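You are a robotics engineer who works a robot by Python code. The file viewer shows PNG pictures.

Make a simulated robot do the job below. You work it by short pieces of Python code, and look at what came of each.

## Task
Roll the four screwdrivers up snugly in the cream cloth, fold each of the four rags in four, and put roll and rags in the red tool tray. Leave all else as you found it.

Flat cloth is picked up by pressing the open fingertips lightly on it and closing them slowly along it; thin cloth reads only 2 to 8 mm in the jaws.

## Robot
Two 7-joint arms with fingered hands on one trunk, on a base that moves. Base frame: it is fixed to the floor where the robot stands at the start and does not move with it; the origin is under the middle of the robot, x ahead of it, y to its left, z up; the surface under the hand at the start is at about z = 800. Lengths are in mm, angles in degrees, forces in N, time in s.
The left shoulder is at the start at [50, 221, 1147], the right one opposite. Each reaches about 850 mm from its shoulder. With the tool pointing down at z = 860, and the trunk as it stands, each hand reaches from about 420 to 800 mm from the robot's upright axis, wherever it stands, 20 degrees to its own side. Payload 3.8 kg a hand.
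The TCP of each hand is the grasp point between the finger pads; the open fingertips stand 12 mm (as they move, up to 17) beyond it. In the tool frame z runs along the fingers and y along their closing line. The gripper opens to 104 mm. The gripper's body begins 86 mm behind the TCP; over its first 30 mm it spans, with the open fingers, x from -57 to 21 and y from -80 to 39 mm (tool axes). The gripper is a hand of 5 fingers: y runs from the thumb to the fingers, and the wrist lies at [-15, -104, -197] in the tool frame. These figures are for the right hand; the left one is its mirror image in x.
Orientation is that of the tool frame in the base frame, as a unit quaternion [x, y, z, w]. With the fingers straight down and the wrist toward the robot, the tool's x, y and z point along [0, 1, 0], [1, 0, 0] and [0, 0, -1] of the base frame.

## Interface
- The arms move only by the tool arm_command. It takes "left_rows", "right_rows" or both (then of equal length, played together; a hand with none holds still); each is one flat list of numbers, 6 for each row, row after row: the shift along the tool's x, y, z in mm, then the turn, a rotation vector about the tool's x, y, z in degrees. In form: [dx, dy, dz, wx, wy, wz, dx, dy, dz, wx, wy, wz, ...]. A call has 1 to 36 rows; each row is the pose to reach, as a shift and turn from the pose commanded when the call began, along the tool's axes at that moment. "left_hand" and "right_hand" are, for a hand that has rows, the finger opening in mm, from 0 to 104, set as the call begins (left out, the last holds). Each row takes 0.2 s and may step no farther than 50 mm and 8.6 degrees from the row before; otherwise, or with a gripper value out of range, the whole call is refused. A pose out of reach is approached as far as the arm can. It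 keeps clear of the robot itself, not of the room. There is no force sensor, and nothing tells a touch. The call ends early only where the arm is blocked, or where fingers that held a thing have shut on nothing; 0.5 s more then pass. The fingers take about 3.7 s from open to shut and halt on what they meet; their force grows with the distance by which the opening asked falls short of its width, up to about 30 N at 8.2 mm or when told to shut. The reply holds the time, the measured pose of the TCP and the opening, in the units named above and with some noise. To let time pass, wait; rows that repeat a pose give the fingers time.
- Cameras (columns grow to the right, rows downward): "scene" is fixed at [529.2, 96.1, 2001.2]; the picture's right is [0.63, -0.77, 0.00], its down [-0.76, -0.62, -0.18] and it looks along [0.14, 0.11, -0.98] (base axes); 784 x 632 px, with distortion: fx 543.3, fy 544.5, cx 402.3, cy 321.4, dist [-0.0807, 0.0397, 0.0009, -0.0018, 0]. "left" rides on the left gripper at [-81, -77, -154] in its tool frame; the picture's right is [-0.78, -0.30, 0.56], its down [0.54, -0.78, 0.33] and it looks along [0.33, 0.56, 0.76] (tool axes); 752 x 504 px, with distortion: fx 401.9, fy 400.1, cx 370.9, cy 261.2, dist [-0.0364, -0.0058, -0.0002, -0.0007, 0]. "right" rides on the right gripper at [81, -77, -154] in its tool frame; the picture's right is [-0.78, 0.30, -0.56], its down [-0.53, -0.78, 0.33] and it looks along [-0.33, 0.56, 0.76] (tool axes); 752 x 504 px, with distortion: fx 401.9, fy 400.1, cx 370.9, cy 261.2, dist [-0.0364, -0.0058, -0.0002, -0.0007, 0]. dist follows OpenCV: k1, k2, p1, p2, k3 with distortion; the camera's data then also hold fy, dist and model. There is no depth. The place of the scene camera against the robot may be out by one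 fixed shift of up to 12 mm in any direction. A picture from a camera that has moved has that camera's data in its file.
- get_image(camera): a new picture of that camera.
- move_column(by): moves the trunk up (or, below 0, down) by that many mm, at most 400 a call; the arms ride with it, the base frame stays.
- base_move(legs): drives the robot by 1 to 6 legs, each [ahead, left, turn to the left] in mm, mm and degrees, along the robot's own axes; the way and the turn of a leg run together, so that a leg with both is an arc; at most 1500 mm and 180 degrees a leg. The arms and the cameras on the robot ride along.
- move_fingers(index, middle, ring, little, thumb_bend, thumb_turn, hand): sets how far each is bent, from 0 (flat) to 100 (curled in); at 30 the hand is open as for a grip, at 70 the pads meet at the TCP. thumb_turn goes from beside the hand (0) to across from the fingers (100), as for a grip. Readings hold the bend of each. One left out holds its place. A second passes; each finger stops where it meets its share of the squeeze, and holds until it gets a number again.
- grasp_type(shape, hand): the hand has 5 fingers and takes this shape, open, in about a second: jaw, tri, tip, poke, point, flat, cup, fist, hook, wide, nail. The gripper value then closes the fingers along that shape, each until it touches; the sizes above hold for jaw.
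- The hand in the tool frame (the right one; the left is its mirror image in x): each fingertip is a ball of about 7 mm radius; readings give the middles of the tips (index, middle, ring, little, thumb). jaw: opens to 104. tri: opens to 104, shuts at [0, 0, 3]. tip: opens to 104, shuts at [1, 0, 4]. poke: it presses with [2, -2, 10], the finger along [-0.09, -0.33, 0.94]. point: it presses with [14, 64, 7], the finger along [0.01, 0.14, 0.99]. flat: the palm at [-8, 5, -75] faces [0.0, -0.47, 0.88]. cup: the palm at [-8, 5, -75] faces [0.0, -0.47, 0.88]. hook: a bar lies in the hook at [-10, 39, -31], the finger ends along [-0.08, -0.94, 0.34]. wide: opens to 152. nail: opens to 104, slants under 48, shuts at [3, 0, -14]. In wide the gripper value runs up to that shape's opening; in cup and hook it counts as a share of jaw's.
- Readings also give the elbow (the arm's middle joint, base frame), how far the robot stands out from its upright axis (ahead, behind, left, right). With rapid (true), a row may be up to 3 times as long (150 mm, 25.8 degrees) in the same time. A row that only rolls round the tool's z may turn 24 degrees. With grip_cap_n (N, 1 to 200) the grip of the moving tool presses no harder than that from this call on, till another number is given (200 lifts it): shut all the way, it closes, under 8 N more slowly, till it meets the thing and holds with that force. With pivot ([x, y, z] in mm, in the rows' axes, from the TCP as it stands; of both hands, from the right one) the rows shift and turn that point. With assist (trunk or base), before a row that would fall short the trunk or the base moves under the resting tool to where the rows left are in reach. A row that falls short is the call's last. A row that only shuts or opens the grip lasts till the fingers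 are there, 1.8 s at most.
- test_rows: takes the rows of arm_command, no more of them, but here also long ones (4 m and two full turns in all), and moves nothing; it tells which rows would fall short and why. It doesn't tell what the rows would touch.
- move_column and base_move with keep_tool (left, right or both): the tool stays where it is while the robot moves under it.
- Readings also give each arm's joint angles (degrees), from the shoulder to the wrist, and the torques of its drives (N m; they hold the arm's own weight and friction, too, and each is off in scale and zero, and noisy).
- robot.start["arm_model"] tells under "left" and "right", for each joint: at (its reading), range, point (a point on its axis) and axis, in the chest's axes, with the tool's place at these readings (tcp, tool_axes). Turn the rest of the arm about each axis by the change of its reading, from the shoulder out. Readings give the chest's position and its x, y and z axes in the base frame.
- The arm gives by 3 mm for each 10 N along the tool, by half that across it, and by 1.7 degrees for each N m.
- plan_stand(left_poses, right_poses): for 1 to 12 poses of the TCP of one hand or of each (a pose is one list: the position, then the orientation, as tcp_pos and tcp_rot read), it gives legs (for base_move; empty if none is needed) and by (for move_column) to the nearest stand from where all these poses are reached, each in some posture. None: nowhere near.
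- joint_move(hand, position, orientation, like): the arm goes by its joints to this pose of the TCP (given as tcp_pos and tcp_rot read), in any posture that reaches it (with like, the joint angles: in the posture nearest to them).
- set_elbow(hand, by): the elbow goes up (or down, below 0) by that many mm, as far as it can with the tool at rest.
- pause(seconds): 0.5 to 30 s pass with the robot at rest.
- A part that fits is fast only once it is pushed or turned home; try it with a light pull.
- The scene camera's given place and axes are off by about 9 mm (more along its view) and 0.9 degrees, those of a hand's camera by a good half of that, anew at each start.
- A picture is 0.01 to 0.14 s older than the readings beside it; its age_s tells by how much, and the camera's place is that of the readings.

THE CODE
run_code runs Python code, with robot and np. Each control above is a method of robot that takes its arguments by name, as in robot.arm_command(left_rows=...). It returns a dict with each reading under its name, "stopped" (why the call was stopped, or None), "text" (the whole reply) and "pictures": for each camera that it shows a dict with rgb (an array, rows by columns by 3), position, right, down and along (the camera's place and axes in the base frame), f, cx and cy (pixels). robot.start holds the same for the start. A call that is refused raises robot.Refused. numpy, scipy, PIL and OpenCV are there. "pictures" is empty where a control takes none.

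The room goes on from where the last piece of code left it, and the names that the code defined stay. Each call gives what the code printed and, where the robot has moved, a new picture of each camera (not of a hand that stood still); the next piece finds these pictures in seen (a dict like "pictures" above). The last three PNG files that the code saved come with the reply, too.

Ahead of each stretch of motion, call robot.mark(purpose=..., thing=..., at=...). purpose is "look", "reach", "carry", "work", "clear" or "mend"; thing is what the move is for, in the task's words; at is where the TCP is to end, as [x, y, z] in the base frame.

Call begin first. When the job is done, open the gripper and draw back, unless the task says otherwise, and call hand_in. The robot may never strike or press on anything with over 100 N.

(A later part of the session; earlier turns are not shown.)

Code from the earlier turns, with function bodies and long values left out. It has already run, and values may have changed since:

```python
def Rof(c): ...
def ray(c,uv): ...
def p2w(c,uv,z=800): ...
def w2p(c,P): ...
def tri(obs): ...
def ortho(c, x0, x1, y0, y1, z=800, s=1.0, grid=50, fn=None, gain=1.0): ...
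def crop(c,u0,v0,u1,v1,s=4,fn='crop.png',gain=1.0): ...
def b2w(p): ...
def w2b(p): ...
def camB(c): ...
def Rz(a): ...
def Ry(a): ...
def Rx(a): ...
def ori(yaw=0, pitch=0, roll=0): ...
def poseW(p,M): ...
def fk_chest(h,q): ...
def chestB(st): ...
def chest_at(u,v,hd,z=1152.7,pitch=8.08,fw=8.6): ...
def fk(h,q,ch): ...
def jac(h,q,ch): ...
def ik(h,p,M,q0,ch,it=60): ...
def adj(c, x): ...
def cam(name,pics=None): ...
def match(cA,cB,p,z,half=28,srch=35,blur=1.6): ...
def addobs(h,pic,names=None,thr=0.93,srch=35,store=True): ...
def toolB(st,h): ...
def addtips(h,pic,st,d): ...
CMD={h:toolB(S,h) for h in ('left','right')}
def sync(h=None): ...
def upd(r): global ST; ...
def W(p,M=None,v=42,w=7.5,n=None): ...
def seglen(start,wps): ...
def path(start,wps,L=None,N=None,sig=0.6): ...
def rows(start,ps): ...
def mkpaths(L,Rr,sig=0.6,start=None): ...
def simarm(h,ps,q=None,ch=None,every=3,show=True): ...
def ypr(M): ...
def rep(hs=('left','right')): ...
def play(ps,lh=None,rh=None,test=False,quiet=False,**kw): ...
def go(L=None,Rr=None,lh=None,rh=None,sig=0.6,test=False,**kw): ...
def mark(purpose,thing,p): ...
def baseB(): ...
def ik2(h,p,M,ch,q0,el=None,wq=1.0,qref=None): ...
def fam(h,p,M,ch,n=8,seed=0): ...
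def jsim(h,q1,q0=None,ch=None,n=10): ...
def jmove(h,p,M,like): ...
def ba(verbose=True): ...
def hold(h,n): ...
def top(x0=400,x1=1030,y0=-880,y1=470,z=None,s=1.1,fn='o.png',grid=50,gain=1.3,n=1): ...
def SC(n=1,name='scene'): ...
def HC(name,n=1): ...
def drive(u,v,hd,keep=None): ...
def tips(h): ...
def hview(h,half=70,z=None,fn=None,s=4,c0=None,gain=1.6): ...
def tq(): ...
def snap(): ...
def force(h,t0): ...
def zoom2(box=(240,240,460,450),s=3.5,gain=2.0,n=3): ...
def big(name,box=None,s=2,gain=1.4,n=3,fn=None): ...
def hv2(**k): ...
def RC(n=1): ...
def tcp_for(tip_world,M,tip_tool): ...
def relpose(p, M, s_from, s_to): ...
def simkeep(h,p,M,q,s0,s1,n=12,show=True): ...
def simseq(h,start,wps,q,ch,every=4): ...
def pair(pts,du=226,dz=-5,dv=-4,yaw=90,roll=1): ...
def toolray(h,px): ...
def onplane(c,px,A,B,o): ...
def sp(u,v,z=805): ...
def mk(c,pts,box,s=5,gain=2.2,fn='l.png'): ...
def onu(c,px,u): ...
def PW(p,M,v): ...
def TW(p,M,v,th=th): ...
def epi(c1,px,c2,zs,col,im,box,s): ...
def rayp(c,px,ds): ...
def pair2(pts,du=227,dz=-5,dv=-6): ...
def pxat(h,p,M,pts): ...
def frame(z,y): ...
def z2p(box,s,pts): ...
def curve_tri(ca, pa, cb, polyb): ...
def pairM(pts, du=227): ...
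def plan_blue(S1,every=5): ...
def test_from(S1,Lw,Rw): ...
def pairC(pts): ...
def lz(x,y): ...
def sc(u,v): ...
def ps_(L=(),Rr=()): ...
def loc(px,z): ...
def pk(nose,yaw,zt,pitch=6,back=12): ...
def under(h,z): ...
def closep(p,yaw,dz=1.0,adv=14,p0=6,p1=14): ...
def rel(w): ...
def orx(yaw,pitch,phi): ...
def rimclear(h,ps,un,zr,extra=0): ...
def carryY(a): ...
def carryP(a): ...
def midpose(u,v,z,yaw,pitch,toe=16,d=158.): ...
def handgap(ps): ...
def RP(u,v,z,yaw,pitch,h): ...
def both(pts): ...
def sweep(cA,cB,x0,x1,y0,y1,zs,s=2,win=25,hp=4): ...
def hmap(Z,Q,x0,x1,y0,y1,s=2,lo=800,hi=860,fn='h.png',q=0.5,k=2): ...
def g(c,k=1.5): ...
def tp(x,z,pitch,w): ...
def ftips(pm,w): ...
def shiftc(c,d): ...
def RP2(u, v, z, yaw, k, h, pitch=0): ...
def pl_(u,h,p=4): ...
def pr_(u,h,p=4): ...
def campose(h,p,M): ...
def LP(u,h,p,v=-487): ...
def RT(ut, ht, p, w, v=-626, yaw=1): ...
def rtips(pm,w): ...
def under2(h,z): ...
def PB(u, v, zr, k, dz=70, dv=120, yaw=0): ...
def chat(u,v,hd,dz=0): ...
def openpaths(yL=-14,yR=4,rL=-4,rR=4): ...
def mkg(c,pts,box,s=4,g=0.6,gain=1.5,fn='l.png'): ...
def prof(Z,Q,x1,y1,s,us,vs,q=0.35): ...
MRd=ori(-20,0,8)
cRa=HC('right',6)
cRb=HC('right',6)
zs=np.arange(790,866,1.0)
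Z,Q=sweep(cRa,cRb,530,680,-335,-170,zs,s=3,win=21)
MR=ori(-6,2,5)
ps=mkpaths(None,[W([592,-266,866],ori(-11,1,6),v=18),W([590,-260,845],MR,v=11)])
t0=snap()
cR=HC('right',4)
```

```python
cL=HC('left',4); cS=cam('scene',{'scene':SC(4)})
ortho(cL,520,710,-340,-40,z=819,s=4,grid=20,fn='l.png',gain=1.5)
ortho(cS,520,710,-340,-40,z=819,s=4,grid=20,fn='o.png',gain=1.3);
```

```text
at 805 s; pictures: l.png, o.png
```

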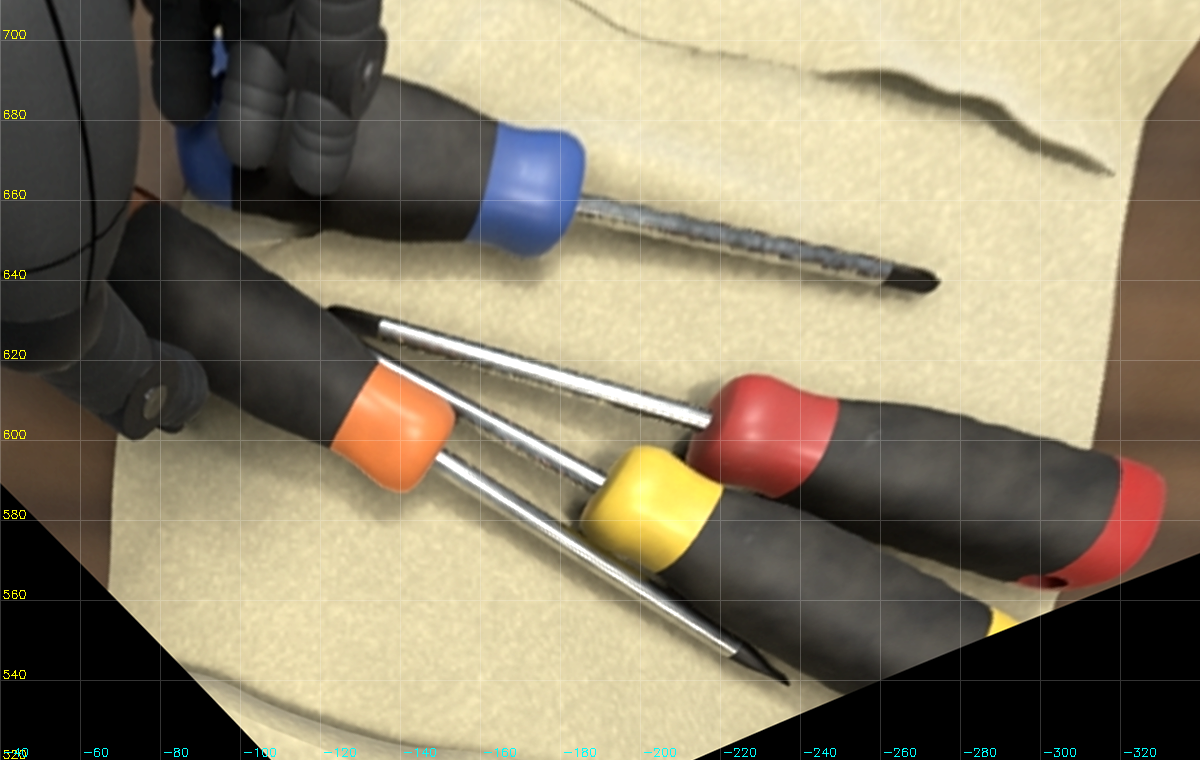

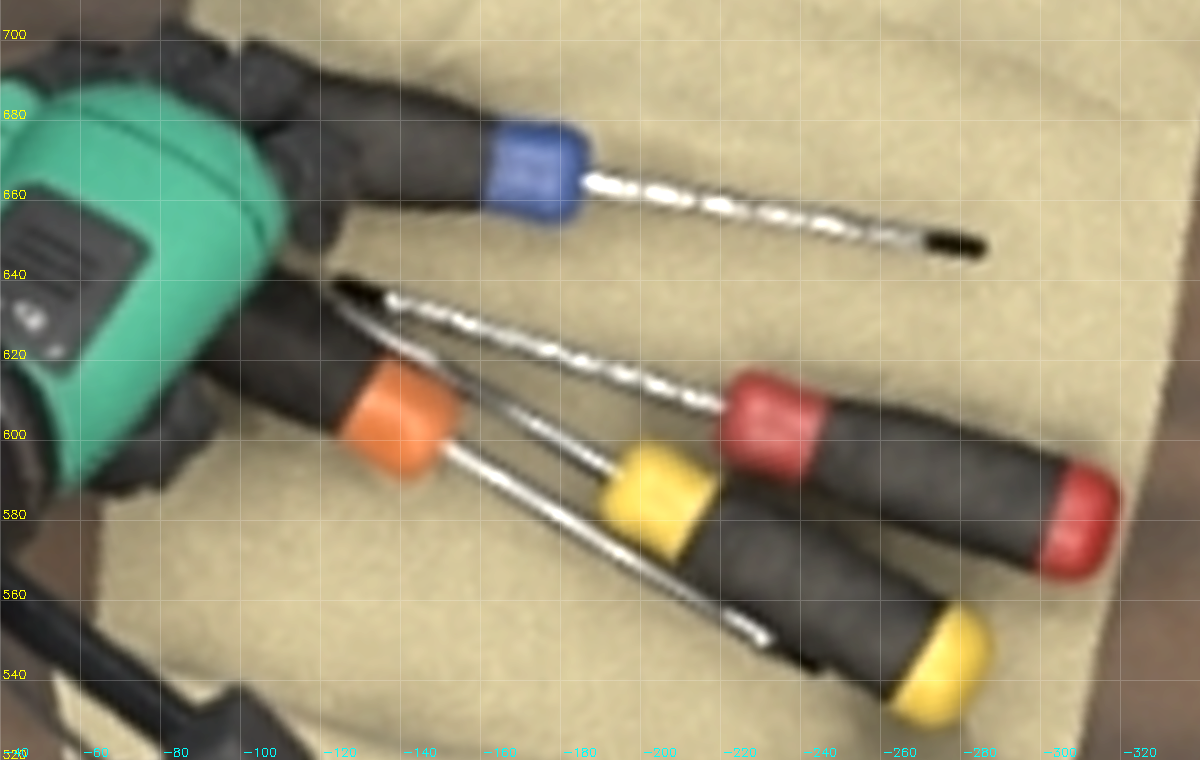

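```python
MO=ori(-31.5,2,-10); pO=np.array([617.5,-114,824.])
pR0=CMD['right'][0]
mark('mend','orange screwdriver',pO)
L=[W(pO+[0,0,26],MO,n=2),W(pO+[0,0,12],MO,n=2),W(pO,MO,n=2),W(pO,MO,n=1)]
Rr=[W(pR0+[2,0,-6],None,n=2),W(pR0+[0,0,-5],None,n=2),W(pR0+[-12,0,-3],None,n=2),W(pR0+[-22,-2,2],ori(-6,24,5),n=1)]
ps=mkpaths(L,Rr); print(handgap(ps)); t0=snap(); play(ps,lh=38,rh=30)
print(force('left',t0),tips('left').round(),tips('right').round())
big('left',s=1.4,gain=1.5); big('right',s=1.4,gain=1.5)
```

```text
[150. 146. 143. 141. 141. 145. 149. 149.]
left p [ 618.  -114.2  825.2] dev [ 0.5 -0.2  1.2] ypr [-31.7   2.4 -10. ] w 38.5 elb [ 376.  249. 1111.] q [ 64.  53. -87. 104.  47. -37.  44.]
right p [ 461.5 -245.1  822.5] dev [-0.5  0.9  0.5] ypr [-5.7 24.   4.9] w 29.2 elb [  80. -518.  955.] q [ -5.  33. -52. 128. -42. -62.  71.]
t 807.2 base [ 117.2 -157.2] -7.0 chest [ 110.5 -156.9 1214.7] stopped None
[0.3 0.7 3.9] [[ 637. -133.  824.]
 [ 645. -120.  821.]
 [ 656. -106.  822.]
 [ 666.  -91.  831.]
 [ 596. -101.  821.]] [[ 484. -241.  828.]
 [ 483. -258.  827.]
 [ 480. -274.  829.]
 [ 477. -290.  840.]
 [ 442. -243.  810.]]
at 807 s; pictures: scene, right, left, left.png, right.png
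```

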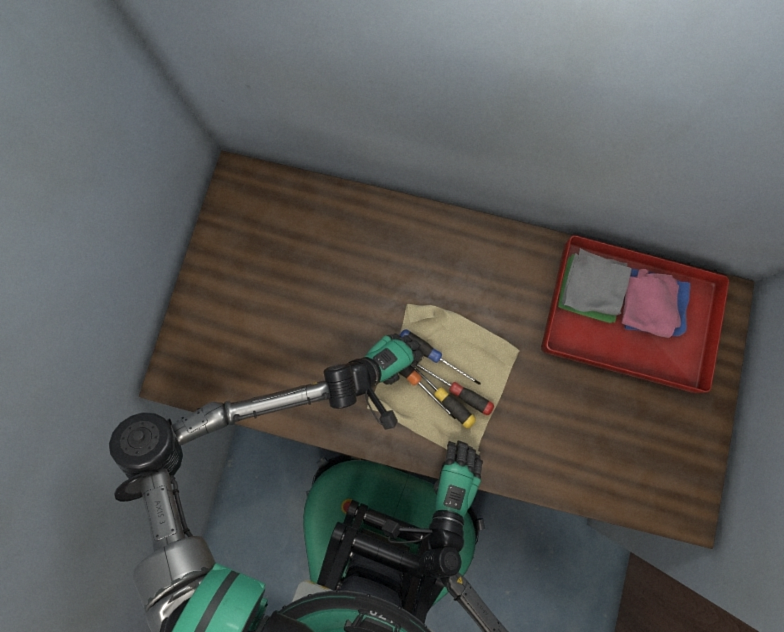

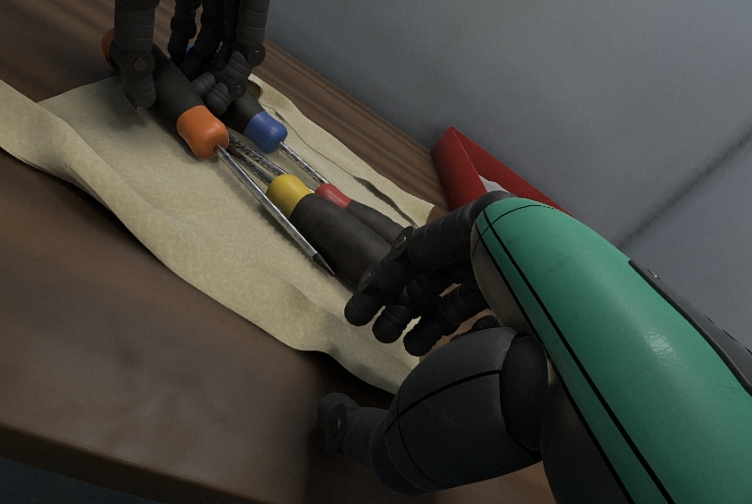

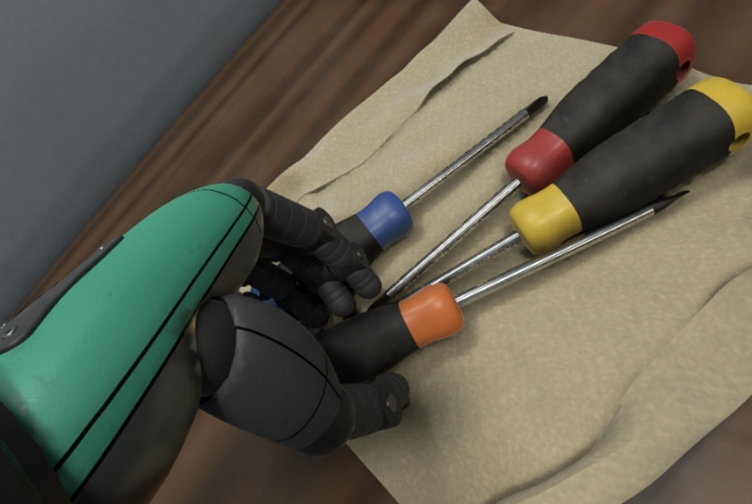

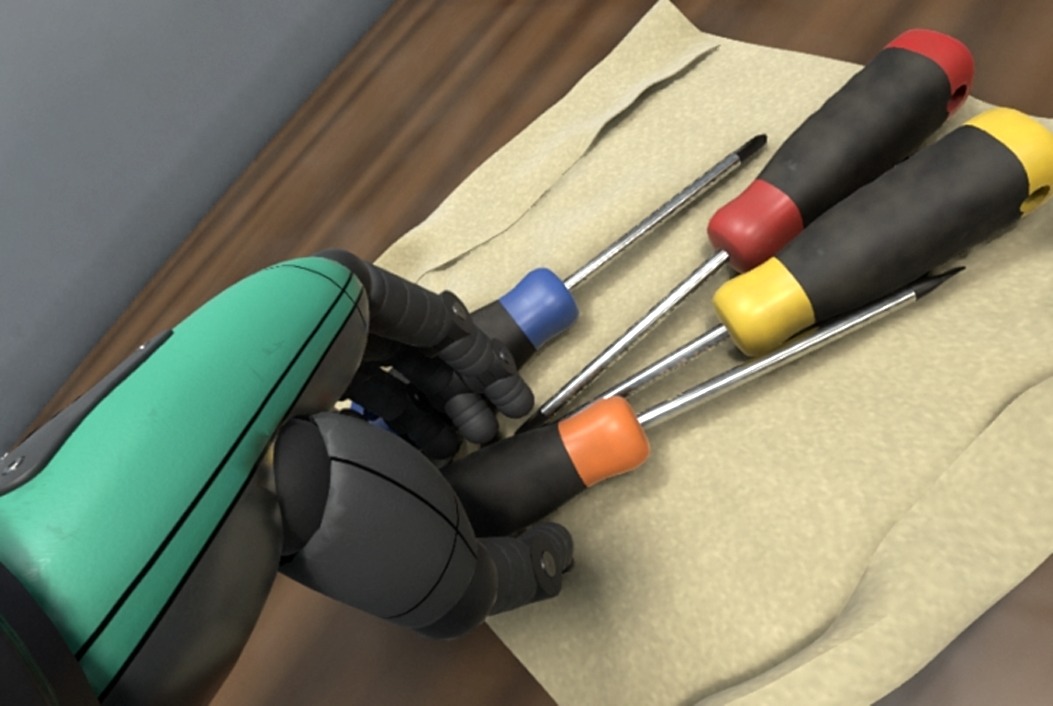

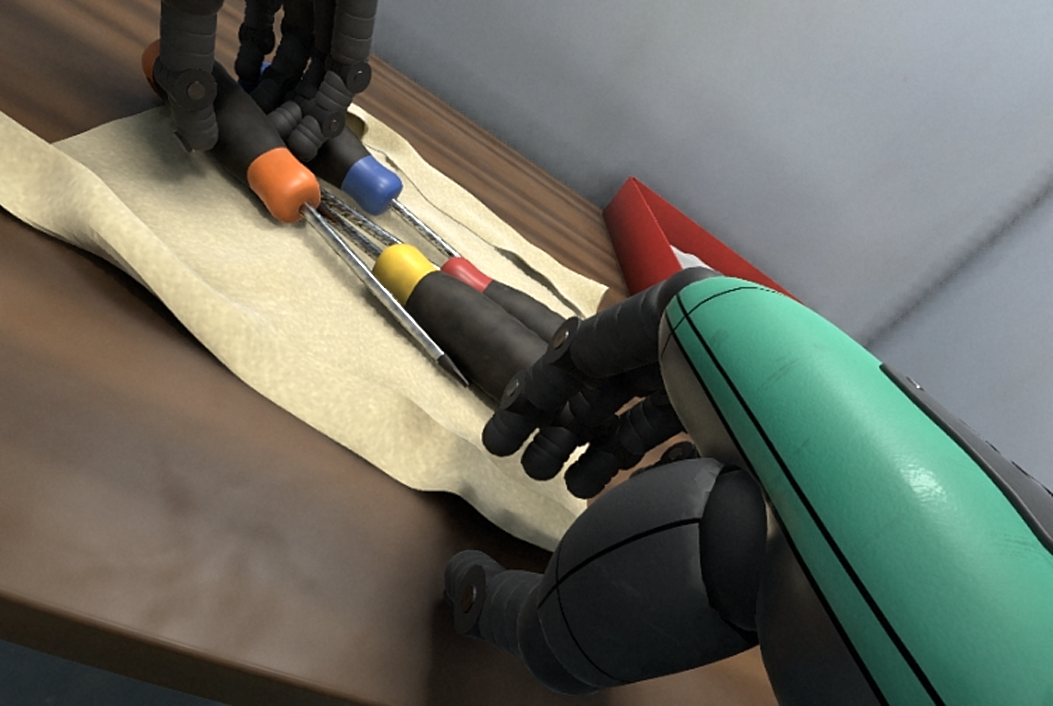

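```python
MRd=ori(-16,0,8)
pRd=tcp_for([553,-294,850],MRd,[0,-29,2.2])
L=[W(pO+[0,0,0],MO,n=3),W(pO+[0,0,0],MO,n=3),W(pO+[0,0,0],MO,n=2)]
Rr=[W([475,-258,868],ori(-8,16,6),n=3),W([555,-295,872],ori(-14,4,8),n=3),W(pRd,MRd,n=2)]
ps=mkpaths(L,Rr); print(handgap(ps),pRd); play(ps,lh=0,rh=44,grip_cap_n=14)
cS=cam('scene',{'scene':SC(3)}); ortho(cS,480,730,-360,-40,z=819,s=3.5,grid=20,fn='o.png',gain=1.3)
cR=HC('right',4); mkg(cR,[],(0,160,460,504),s=2.4,gain=1.3,g=0.9,fn='r.png');
```

```text
[146. 140. 128. 109.  87.  75.  71.  70.  71.] [ 580.8 -302.3  852.2]
left p [ 617.3 -114.4  824.5] dev [-0.2 -0.4  0.5] ypr [-31.7   2.  -10.2] w 22.8 elb [ 377.  248. 1111.] q [ 64.  53. -87. 104.  48. -37.  44.]
right p [ 580.8 -301.4  852.6] dev [-0.   0.9  0.4] ypr [-16.1   0.1   8. ] w 44.5 elb [ 203. -481.  948.] q [ 18.  21. -34. 114.   3. -82.  51.]
t 809.5 base [ 117.3 -157.3] -7.0 chest [ 110.9 -157.  1214.6] stopped None
at 809 s; pictures: scene, right, left, o.png, r.png
```

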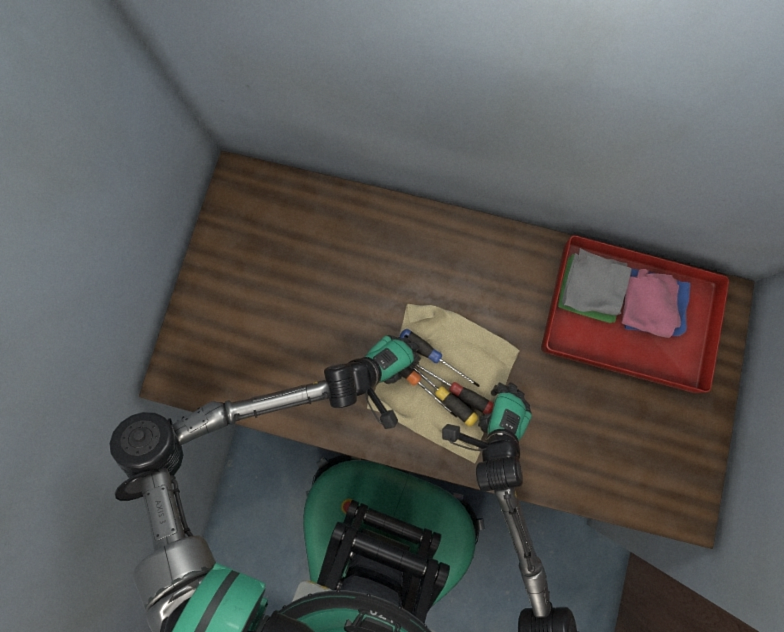

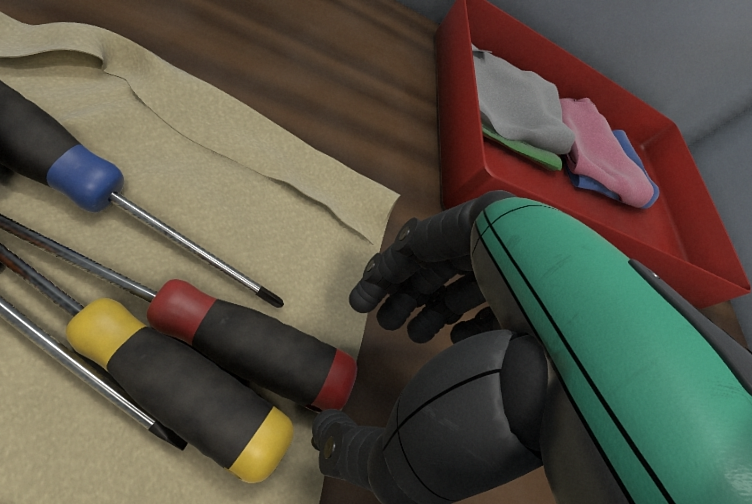

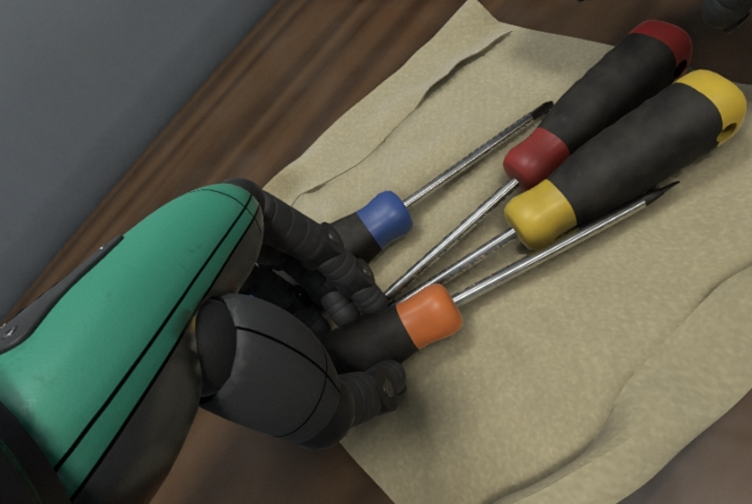

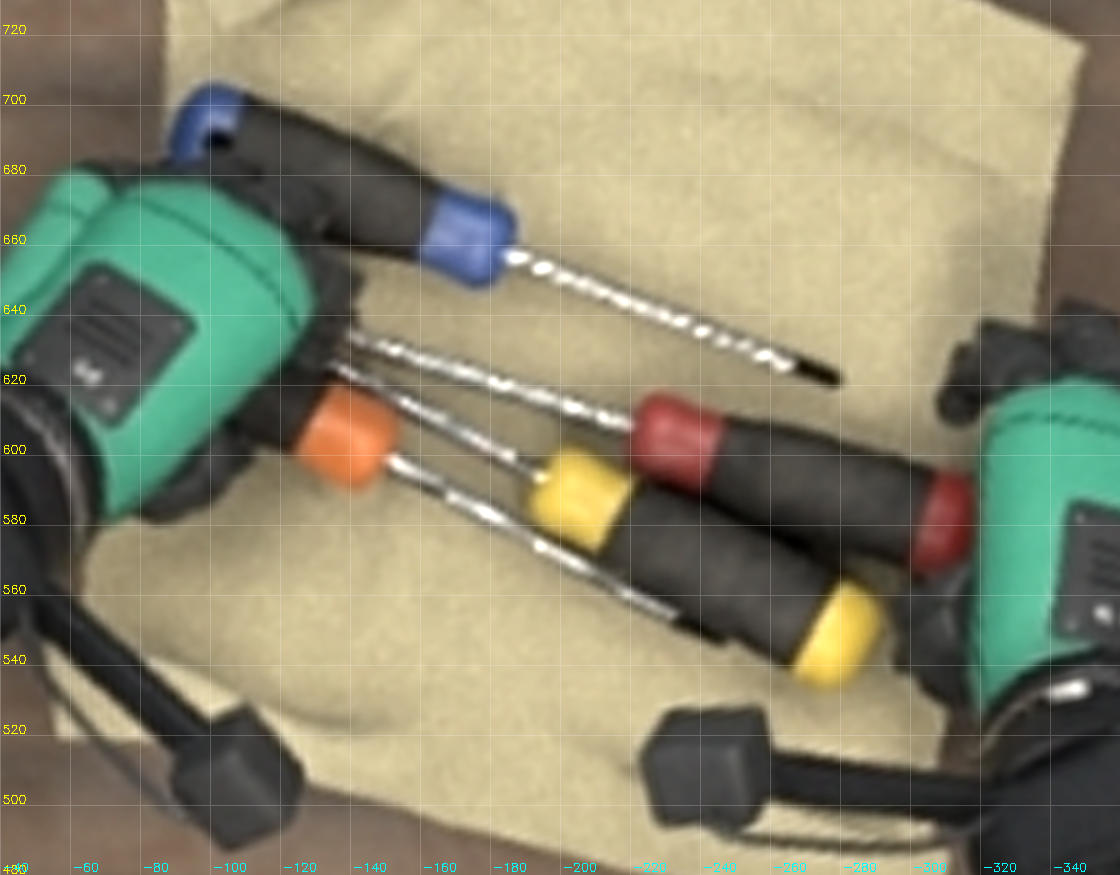

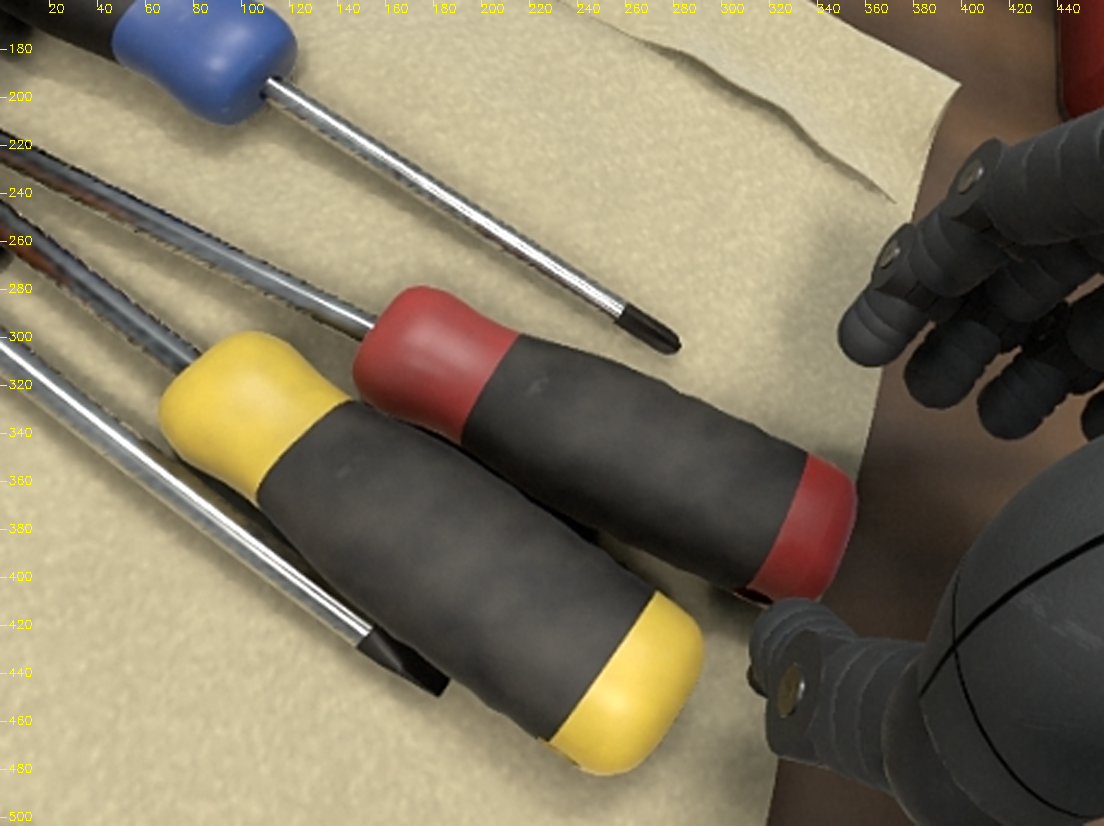

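```python
ortho(cR,500,680,-340,-160,z=814,s=5,grid=20,fn='r.png',gain=1.5);
```

```text
at 809 s; pictures: r.png
```

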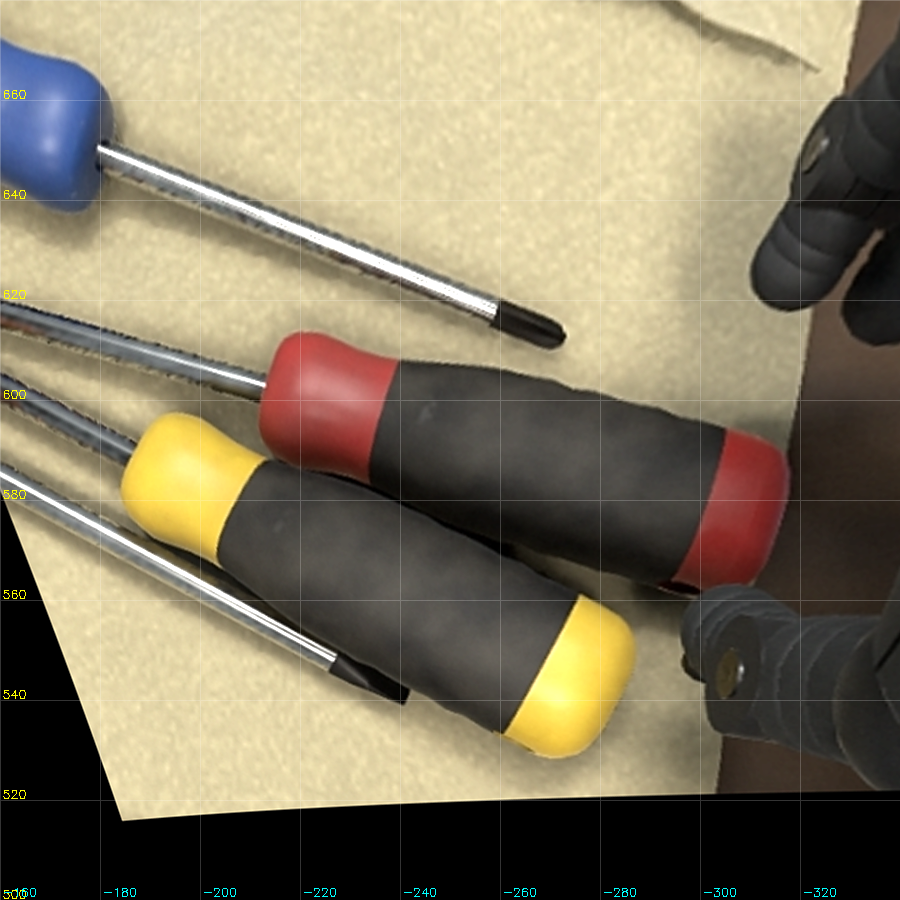

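```python
MRd=ori(-16,0,6)
ax=np.array([603-574,-213+315,0.]); ax/=np.linalg.norm(ax)
pRd=np.array([574,-314,817.])+ax*19
mark('mend','red screwdriver',pRd)
t0=snap()
go(Rr=[W(pRd+[1,-2,20],MRd,v=14),W(pRd+[0.5,0,0],MRd,v=9)],rh=38)
print(force('right',t0),tips('right').round())
cR=HC('right',3); mkg(cR,[],(100,200,460,504),s=2.4,gain=1.3,g=0.9,fn='r.png');
```

```text
right p [ 580.1 -295.3  817.8] dev [0.4 0.4 0.8] ypr [-16.    0.2   6. ] w 37.0 elb [ 200. -479.  946.] q [ 18.  21. -37. 110.   0. -78.  53.]
t 810.8 base [ 117.3 -157.2] -7.0 chest [ 110.9 -157.  1214.6] stopped None
[-0.1 -0.5  0.8] [[ 608. -296.  815.]
 [ 602. -313.  813.]
 [ 599. -329.  815.]
 [ 596. -346.  826.]
 [ 554. -288.  814.]]
at 811 s; pictures: scene, right, r.png
```

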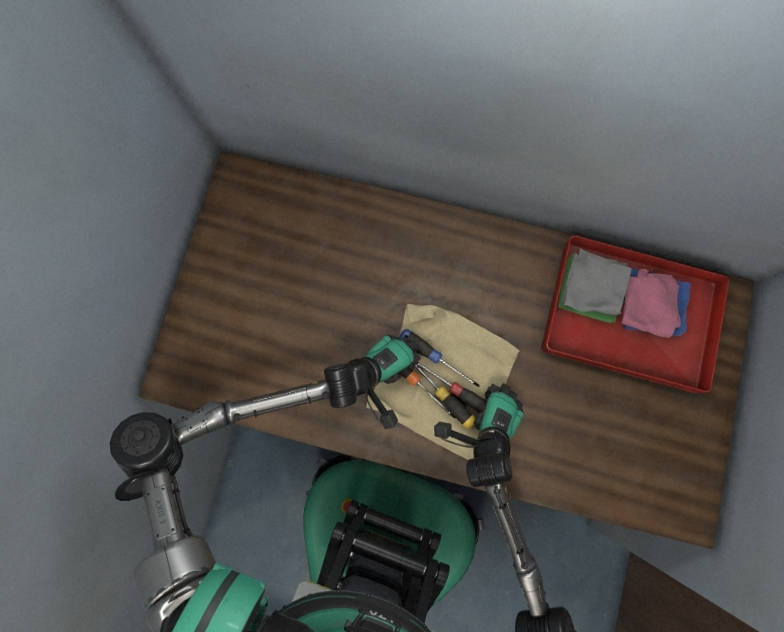

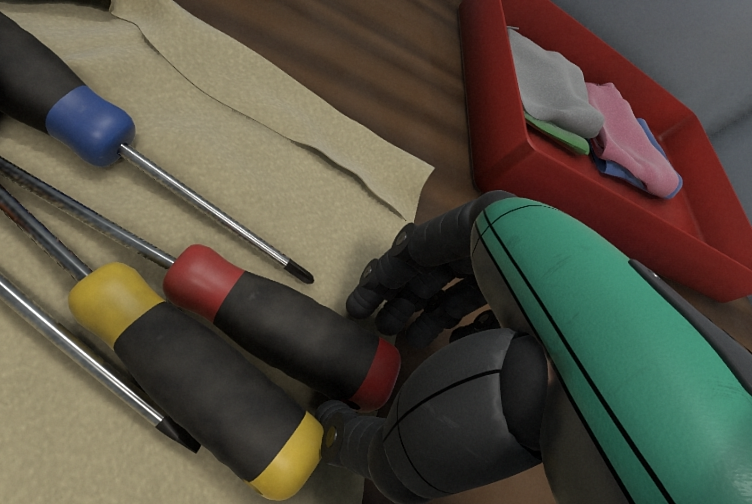

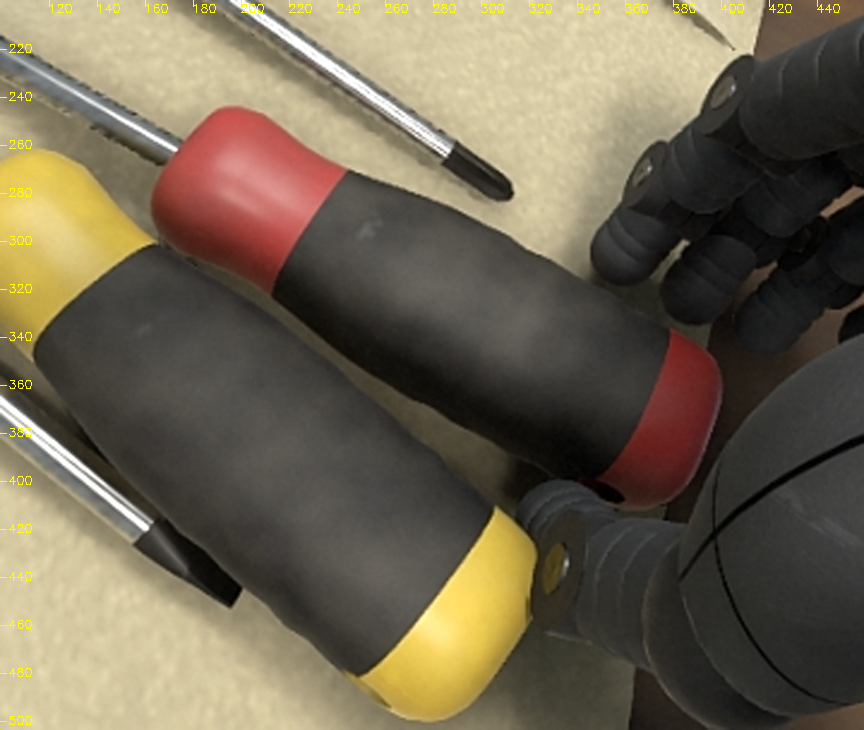

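```python
p1=pRd+ax*3+[1,0,-1]
go(Rr=[W(p1,MRd,n=1),W(p1,MRd,n=2)],rh=0,grip_cap_n=20)
go(Rr=[W(p1+[3,-1,7],MRd,v=10),W(p1+[5,-3,14]-ax*30,MRd,v=20),W(p1+[42,-10,42]-ax*62,ori(-13,0,6),v=25)])
cR=HC('right',3); mkg(cR,[],(0,100,460,504),s=2,gain=1.3,g=0.9,fn='r.png');
cS=cam('scene',{'scene':SC(3)}); ortho(cS,480,730,-400,-40,z=819,s=3.2,grid=20,fn='o.png',gain=1.3);
```

```text
right p [ 581.1 -292.   816.4] dev [0.1 0.8 0.4] ypr [-16.    0.2   6. ] w 20.2 elb [ 201. -476.  945.] q [ 18.  20. -38. 109.  -0. -78.  53.]
t 812.1 base [ 117.3 -157.2] -7.0 chest [ 110.8 -156.9 1214.6] stopped None
right p [ 606.3 -362.   857.7] dev [ 0.2  0.5 -0.3] ypr [-13.4  -0.    5.9] w 13.2 elb [ 212. -513.  965.] q [ 22.  27. -29. 110.  13. -78.  43.]
t 813.7 base [ 117.3 -157.2] -7.0 chest [ 111.1 -157.  1214.6] stopped None
at 814 s; pictures: scene, right, r.png, o.png
```

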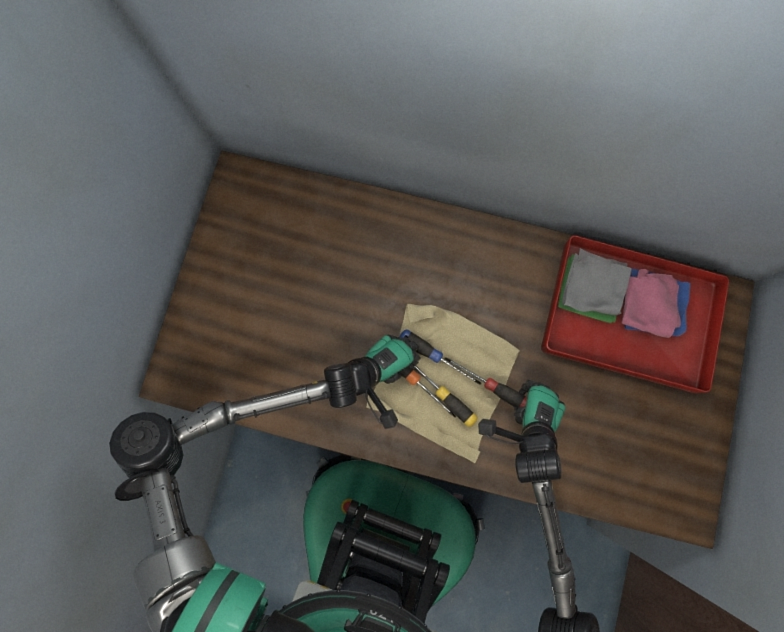

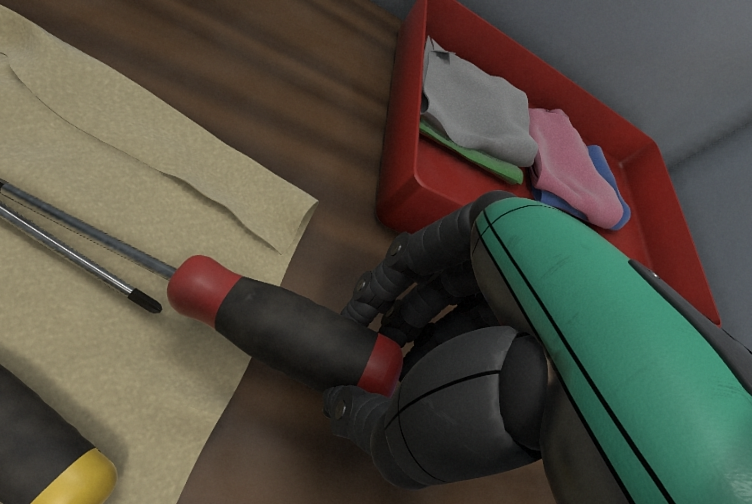

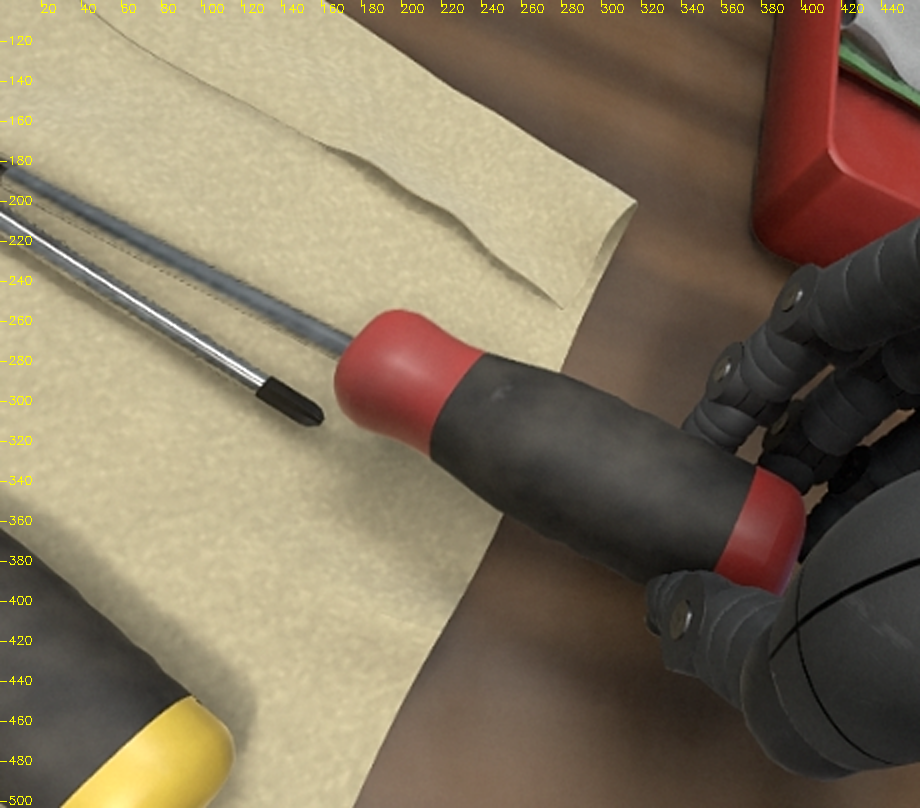

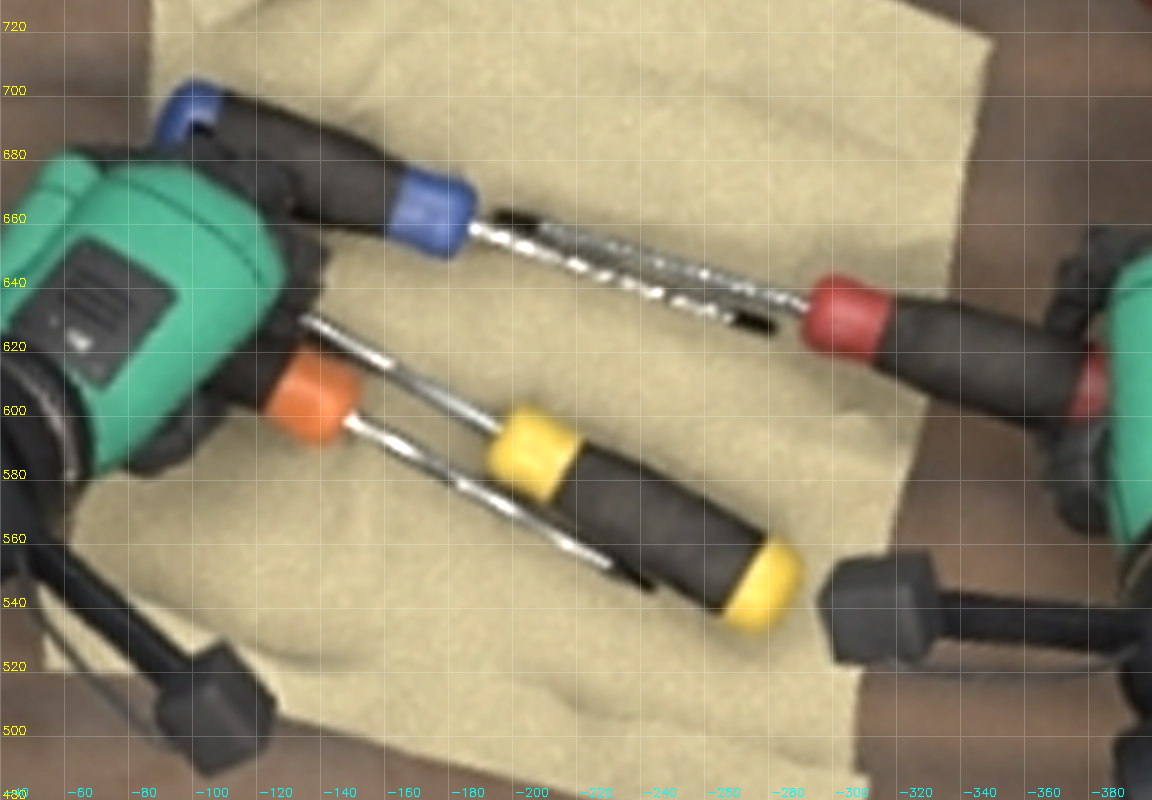

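```python
cRs=cR; cSr=shiftc(cS,[-4,3,-5])
print('red root',tri([(cR,(176,272)),(cSr,w2p(cS,[634,-290,819]))]),'red near tip',tri([(cR,(2,185)),(cSr,w2p(cS,[659,-208,819]))]))
MO2=ori(-15.2,2,-13)
mark('mend','orange screwdriver',[585.5,-146.5,824])
L=[W(pO+[-2,-2,5],ori(-31.5,2,-12),v=6),W([603,-133,829],ori(-25,2,-13),v=9,w=3),W([586,-146,828],MO2,v=9,w=3)]
ps=mkpaths(L,None); print(handgap(ps)); play(ps,grip_cap_n=16)
cL=HC('left',3); big('left',s=1.4,gain=1.5)
cS=cam('scene',{'scene':SC(3)}); ortho(cS,480,730,-400,-40,z=819,s=3.2,grid=20,fn='o.png',gain=1.3);
```

```text
red root (array([ 626.2, -281.7,  846.6]), [array([ 3.1, -0.6]), array([-0.6,  0.2])]) red near tip (array([ 652.4, -203.4,  824. ]), [array([ 4.2, -1.9]), array([-0.6,  0.5])])
[130. 126. 118. 109. 102.  95.  89.  85.]
left p [ 586.5 -145.4  827.6] dev [ 0.5  0.6 -0.4] ypr [-15.1   2.  -12.9] w 22.5 elb [ 369.  237. 1080.] q [ 55.  49. -81. 113.  26. -52.  74.]
t 815.8 base [ 117.3 -157.3] -7.0 chest [ 111.3 -157.  1214.6] stopped None
at 816 s; pictures: scene, left, left.png, o.png
```

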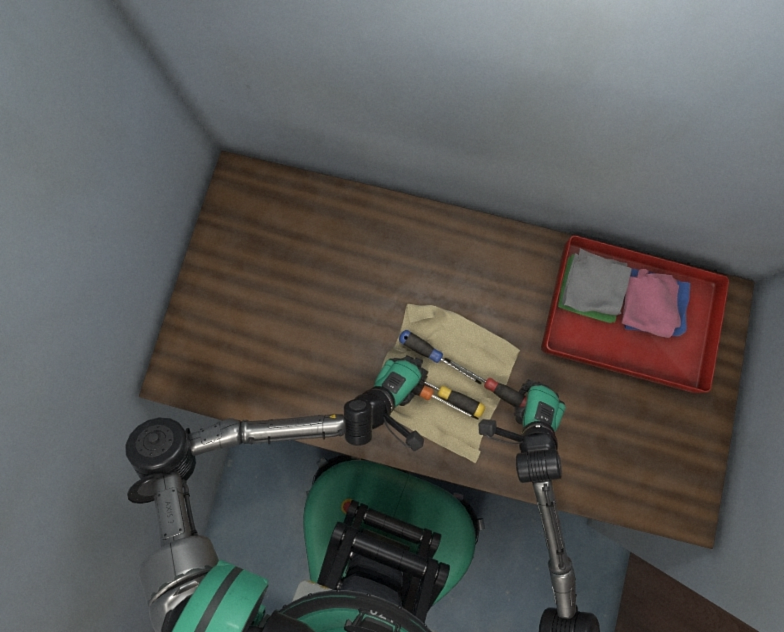

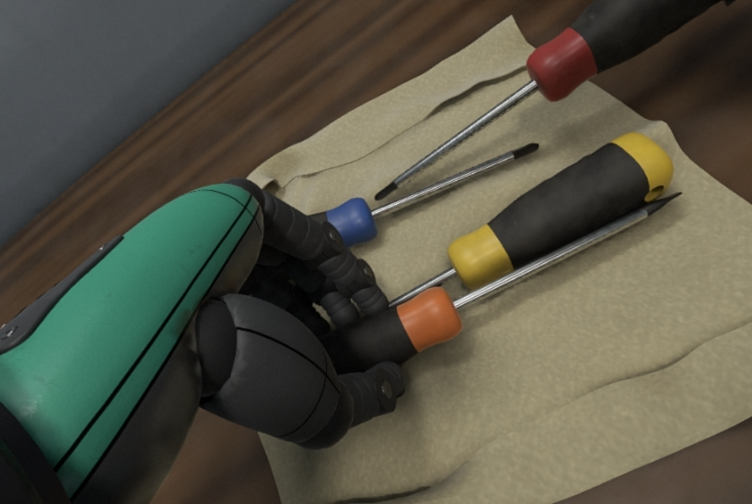

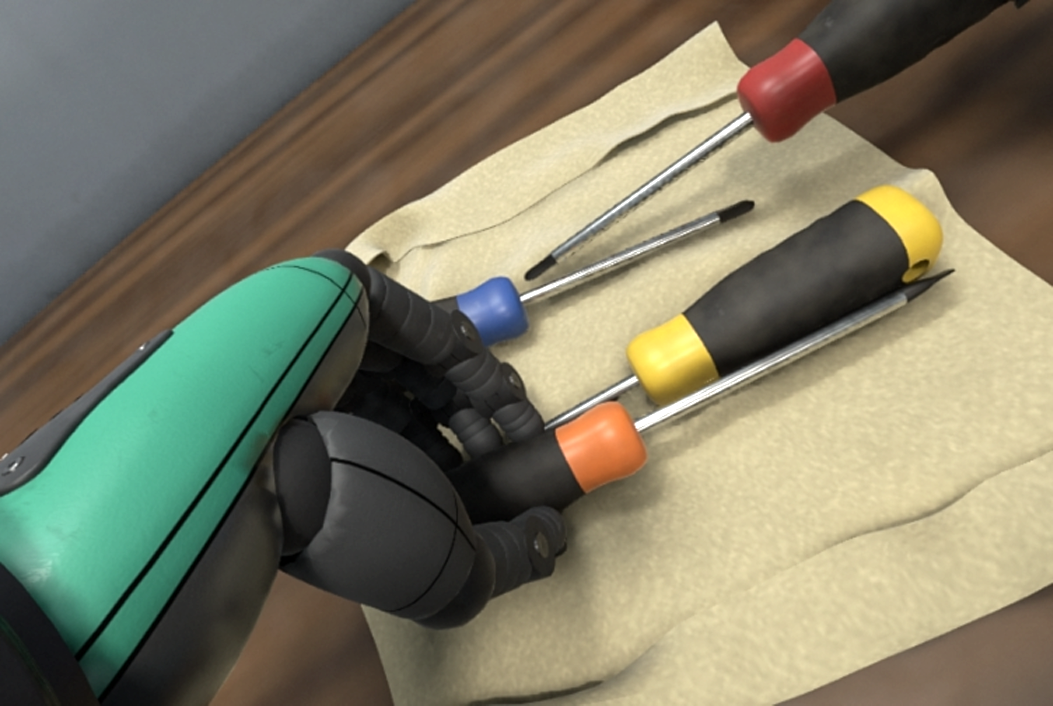

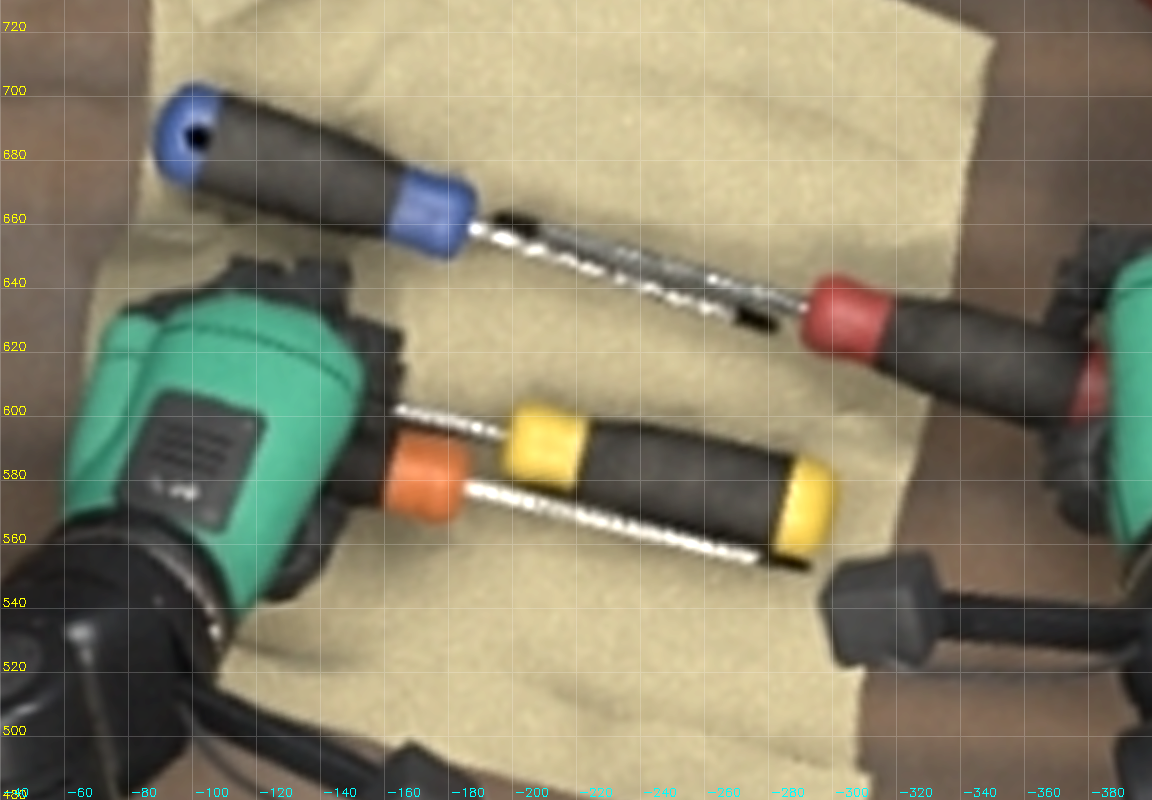

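```python
pO2=np.array([584.5,-152,824.]); MO3=ori(-15.2,2,-10.5)
mark('mend','orange screwdriver',pO2)
go(L=[W(pO2+[0,0,3],MO2,v=6),W(pO2,MO3,v=4,w=2)])
go(L=[W(pO2+[0,0,0.5],MO3,n=2)],lh=36)
MB=ori(-19,2,-10); pB=np.array([672,-139,822.])
mark('mend','blue screwdriver',pB)
L=[W(pO2+[0,0,32],MO3,v=16),W(pB+[-20,-2,42],MB,v=30),W(pB+[0,0,28],MB,v=20)]
Rr=[W(CMD['right'][0]+[2,-10,6],ori(-13,0,9)),W(CMD['right'][0]+[12,-26,14],ori(-13,0,12)),W(CMD['right'][0]+[14,-30,16],ori(-13,0,12))]
ps=mkpaths(L,Rr); print(handgap(ps)); play(ps,lh=42)
cL=HC('left',3); ortho(cL,540,730,-340,-60,z=819,s=4,grid=20,fn='l.png',gain=1.5)
cS=cam('scene',{'scene':SC(3)}); ortho(cS,480,730,-420,-40,z=819,s=3,grid=20,fn='o.png',gain=1.3);
```

```text
left p [ 584.7 -151.9  824.5] dev [0.2 0.1 0.5] ypr [-15.2   2.  -10.8] w 22.8 elb [ 374.  228. 1075.] q [ 55.  47. -81. 113.  24. -56.  74.]
t 816.9 base [ 117.3 -157.2] -7.0 chest [ 111.1 -156.9 1214.7] stopped None
left p [ 584.3 -152.2  824.7] dev [-0.2 -0.2  0.2] ypr [-15.2   2.1 -10.9] w 37.5 elb [ 374.  228. 1075.] q [ 55.  47. -81. 113.  24. -56.  74.]
t 818.8 base [ 117.3 -157.3] -7.0 chest [ 110.8 -157.  1214.6] stopped None
[ 79.  84.  92. 102. 115. 124. 129.]
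left p [ 672.1 -139.3  848.8] dev [ 0.1 -0.3 -1.2] ypr [-19.2   2.2  -9.9] w 42.2 elb [ 399.  211. 1096.] q [ 63.  43. -80.  97.  41. -48.  56.]
right p [ 620.1 -391.8  873.7] dev [ 0.   0.7 -0.3] ypr [-13.    0.   12.2] w 13.2 elb [ 207. -528.  973.] q [ 21.  30. -22. 108.  23. -74.  39.]
t 820.7 base [ 117.3 -157.3] -7.0 chest [ 111.2 -157.1 1215.3] stopped None
at 821 s; pictures: scene, right, left, l.png, o.png
```

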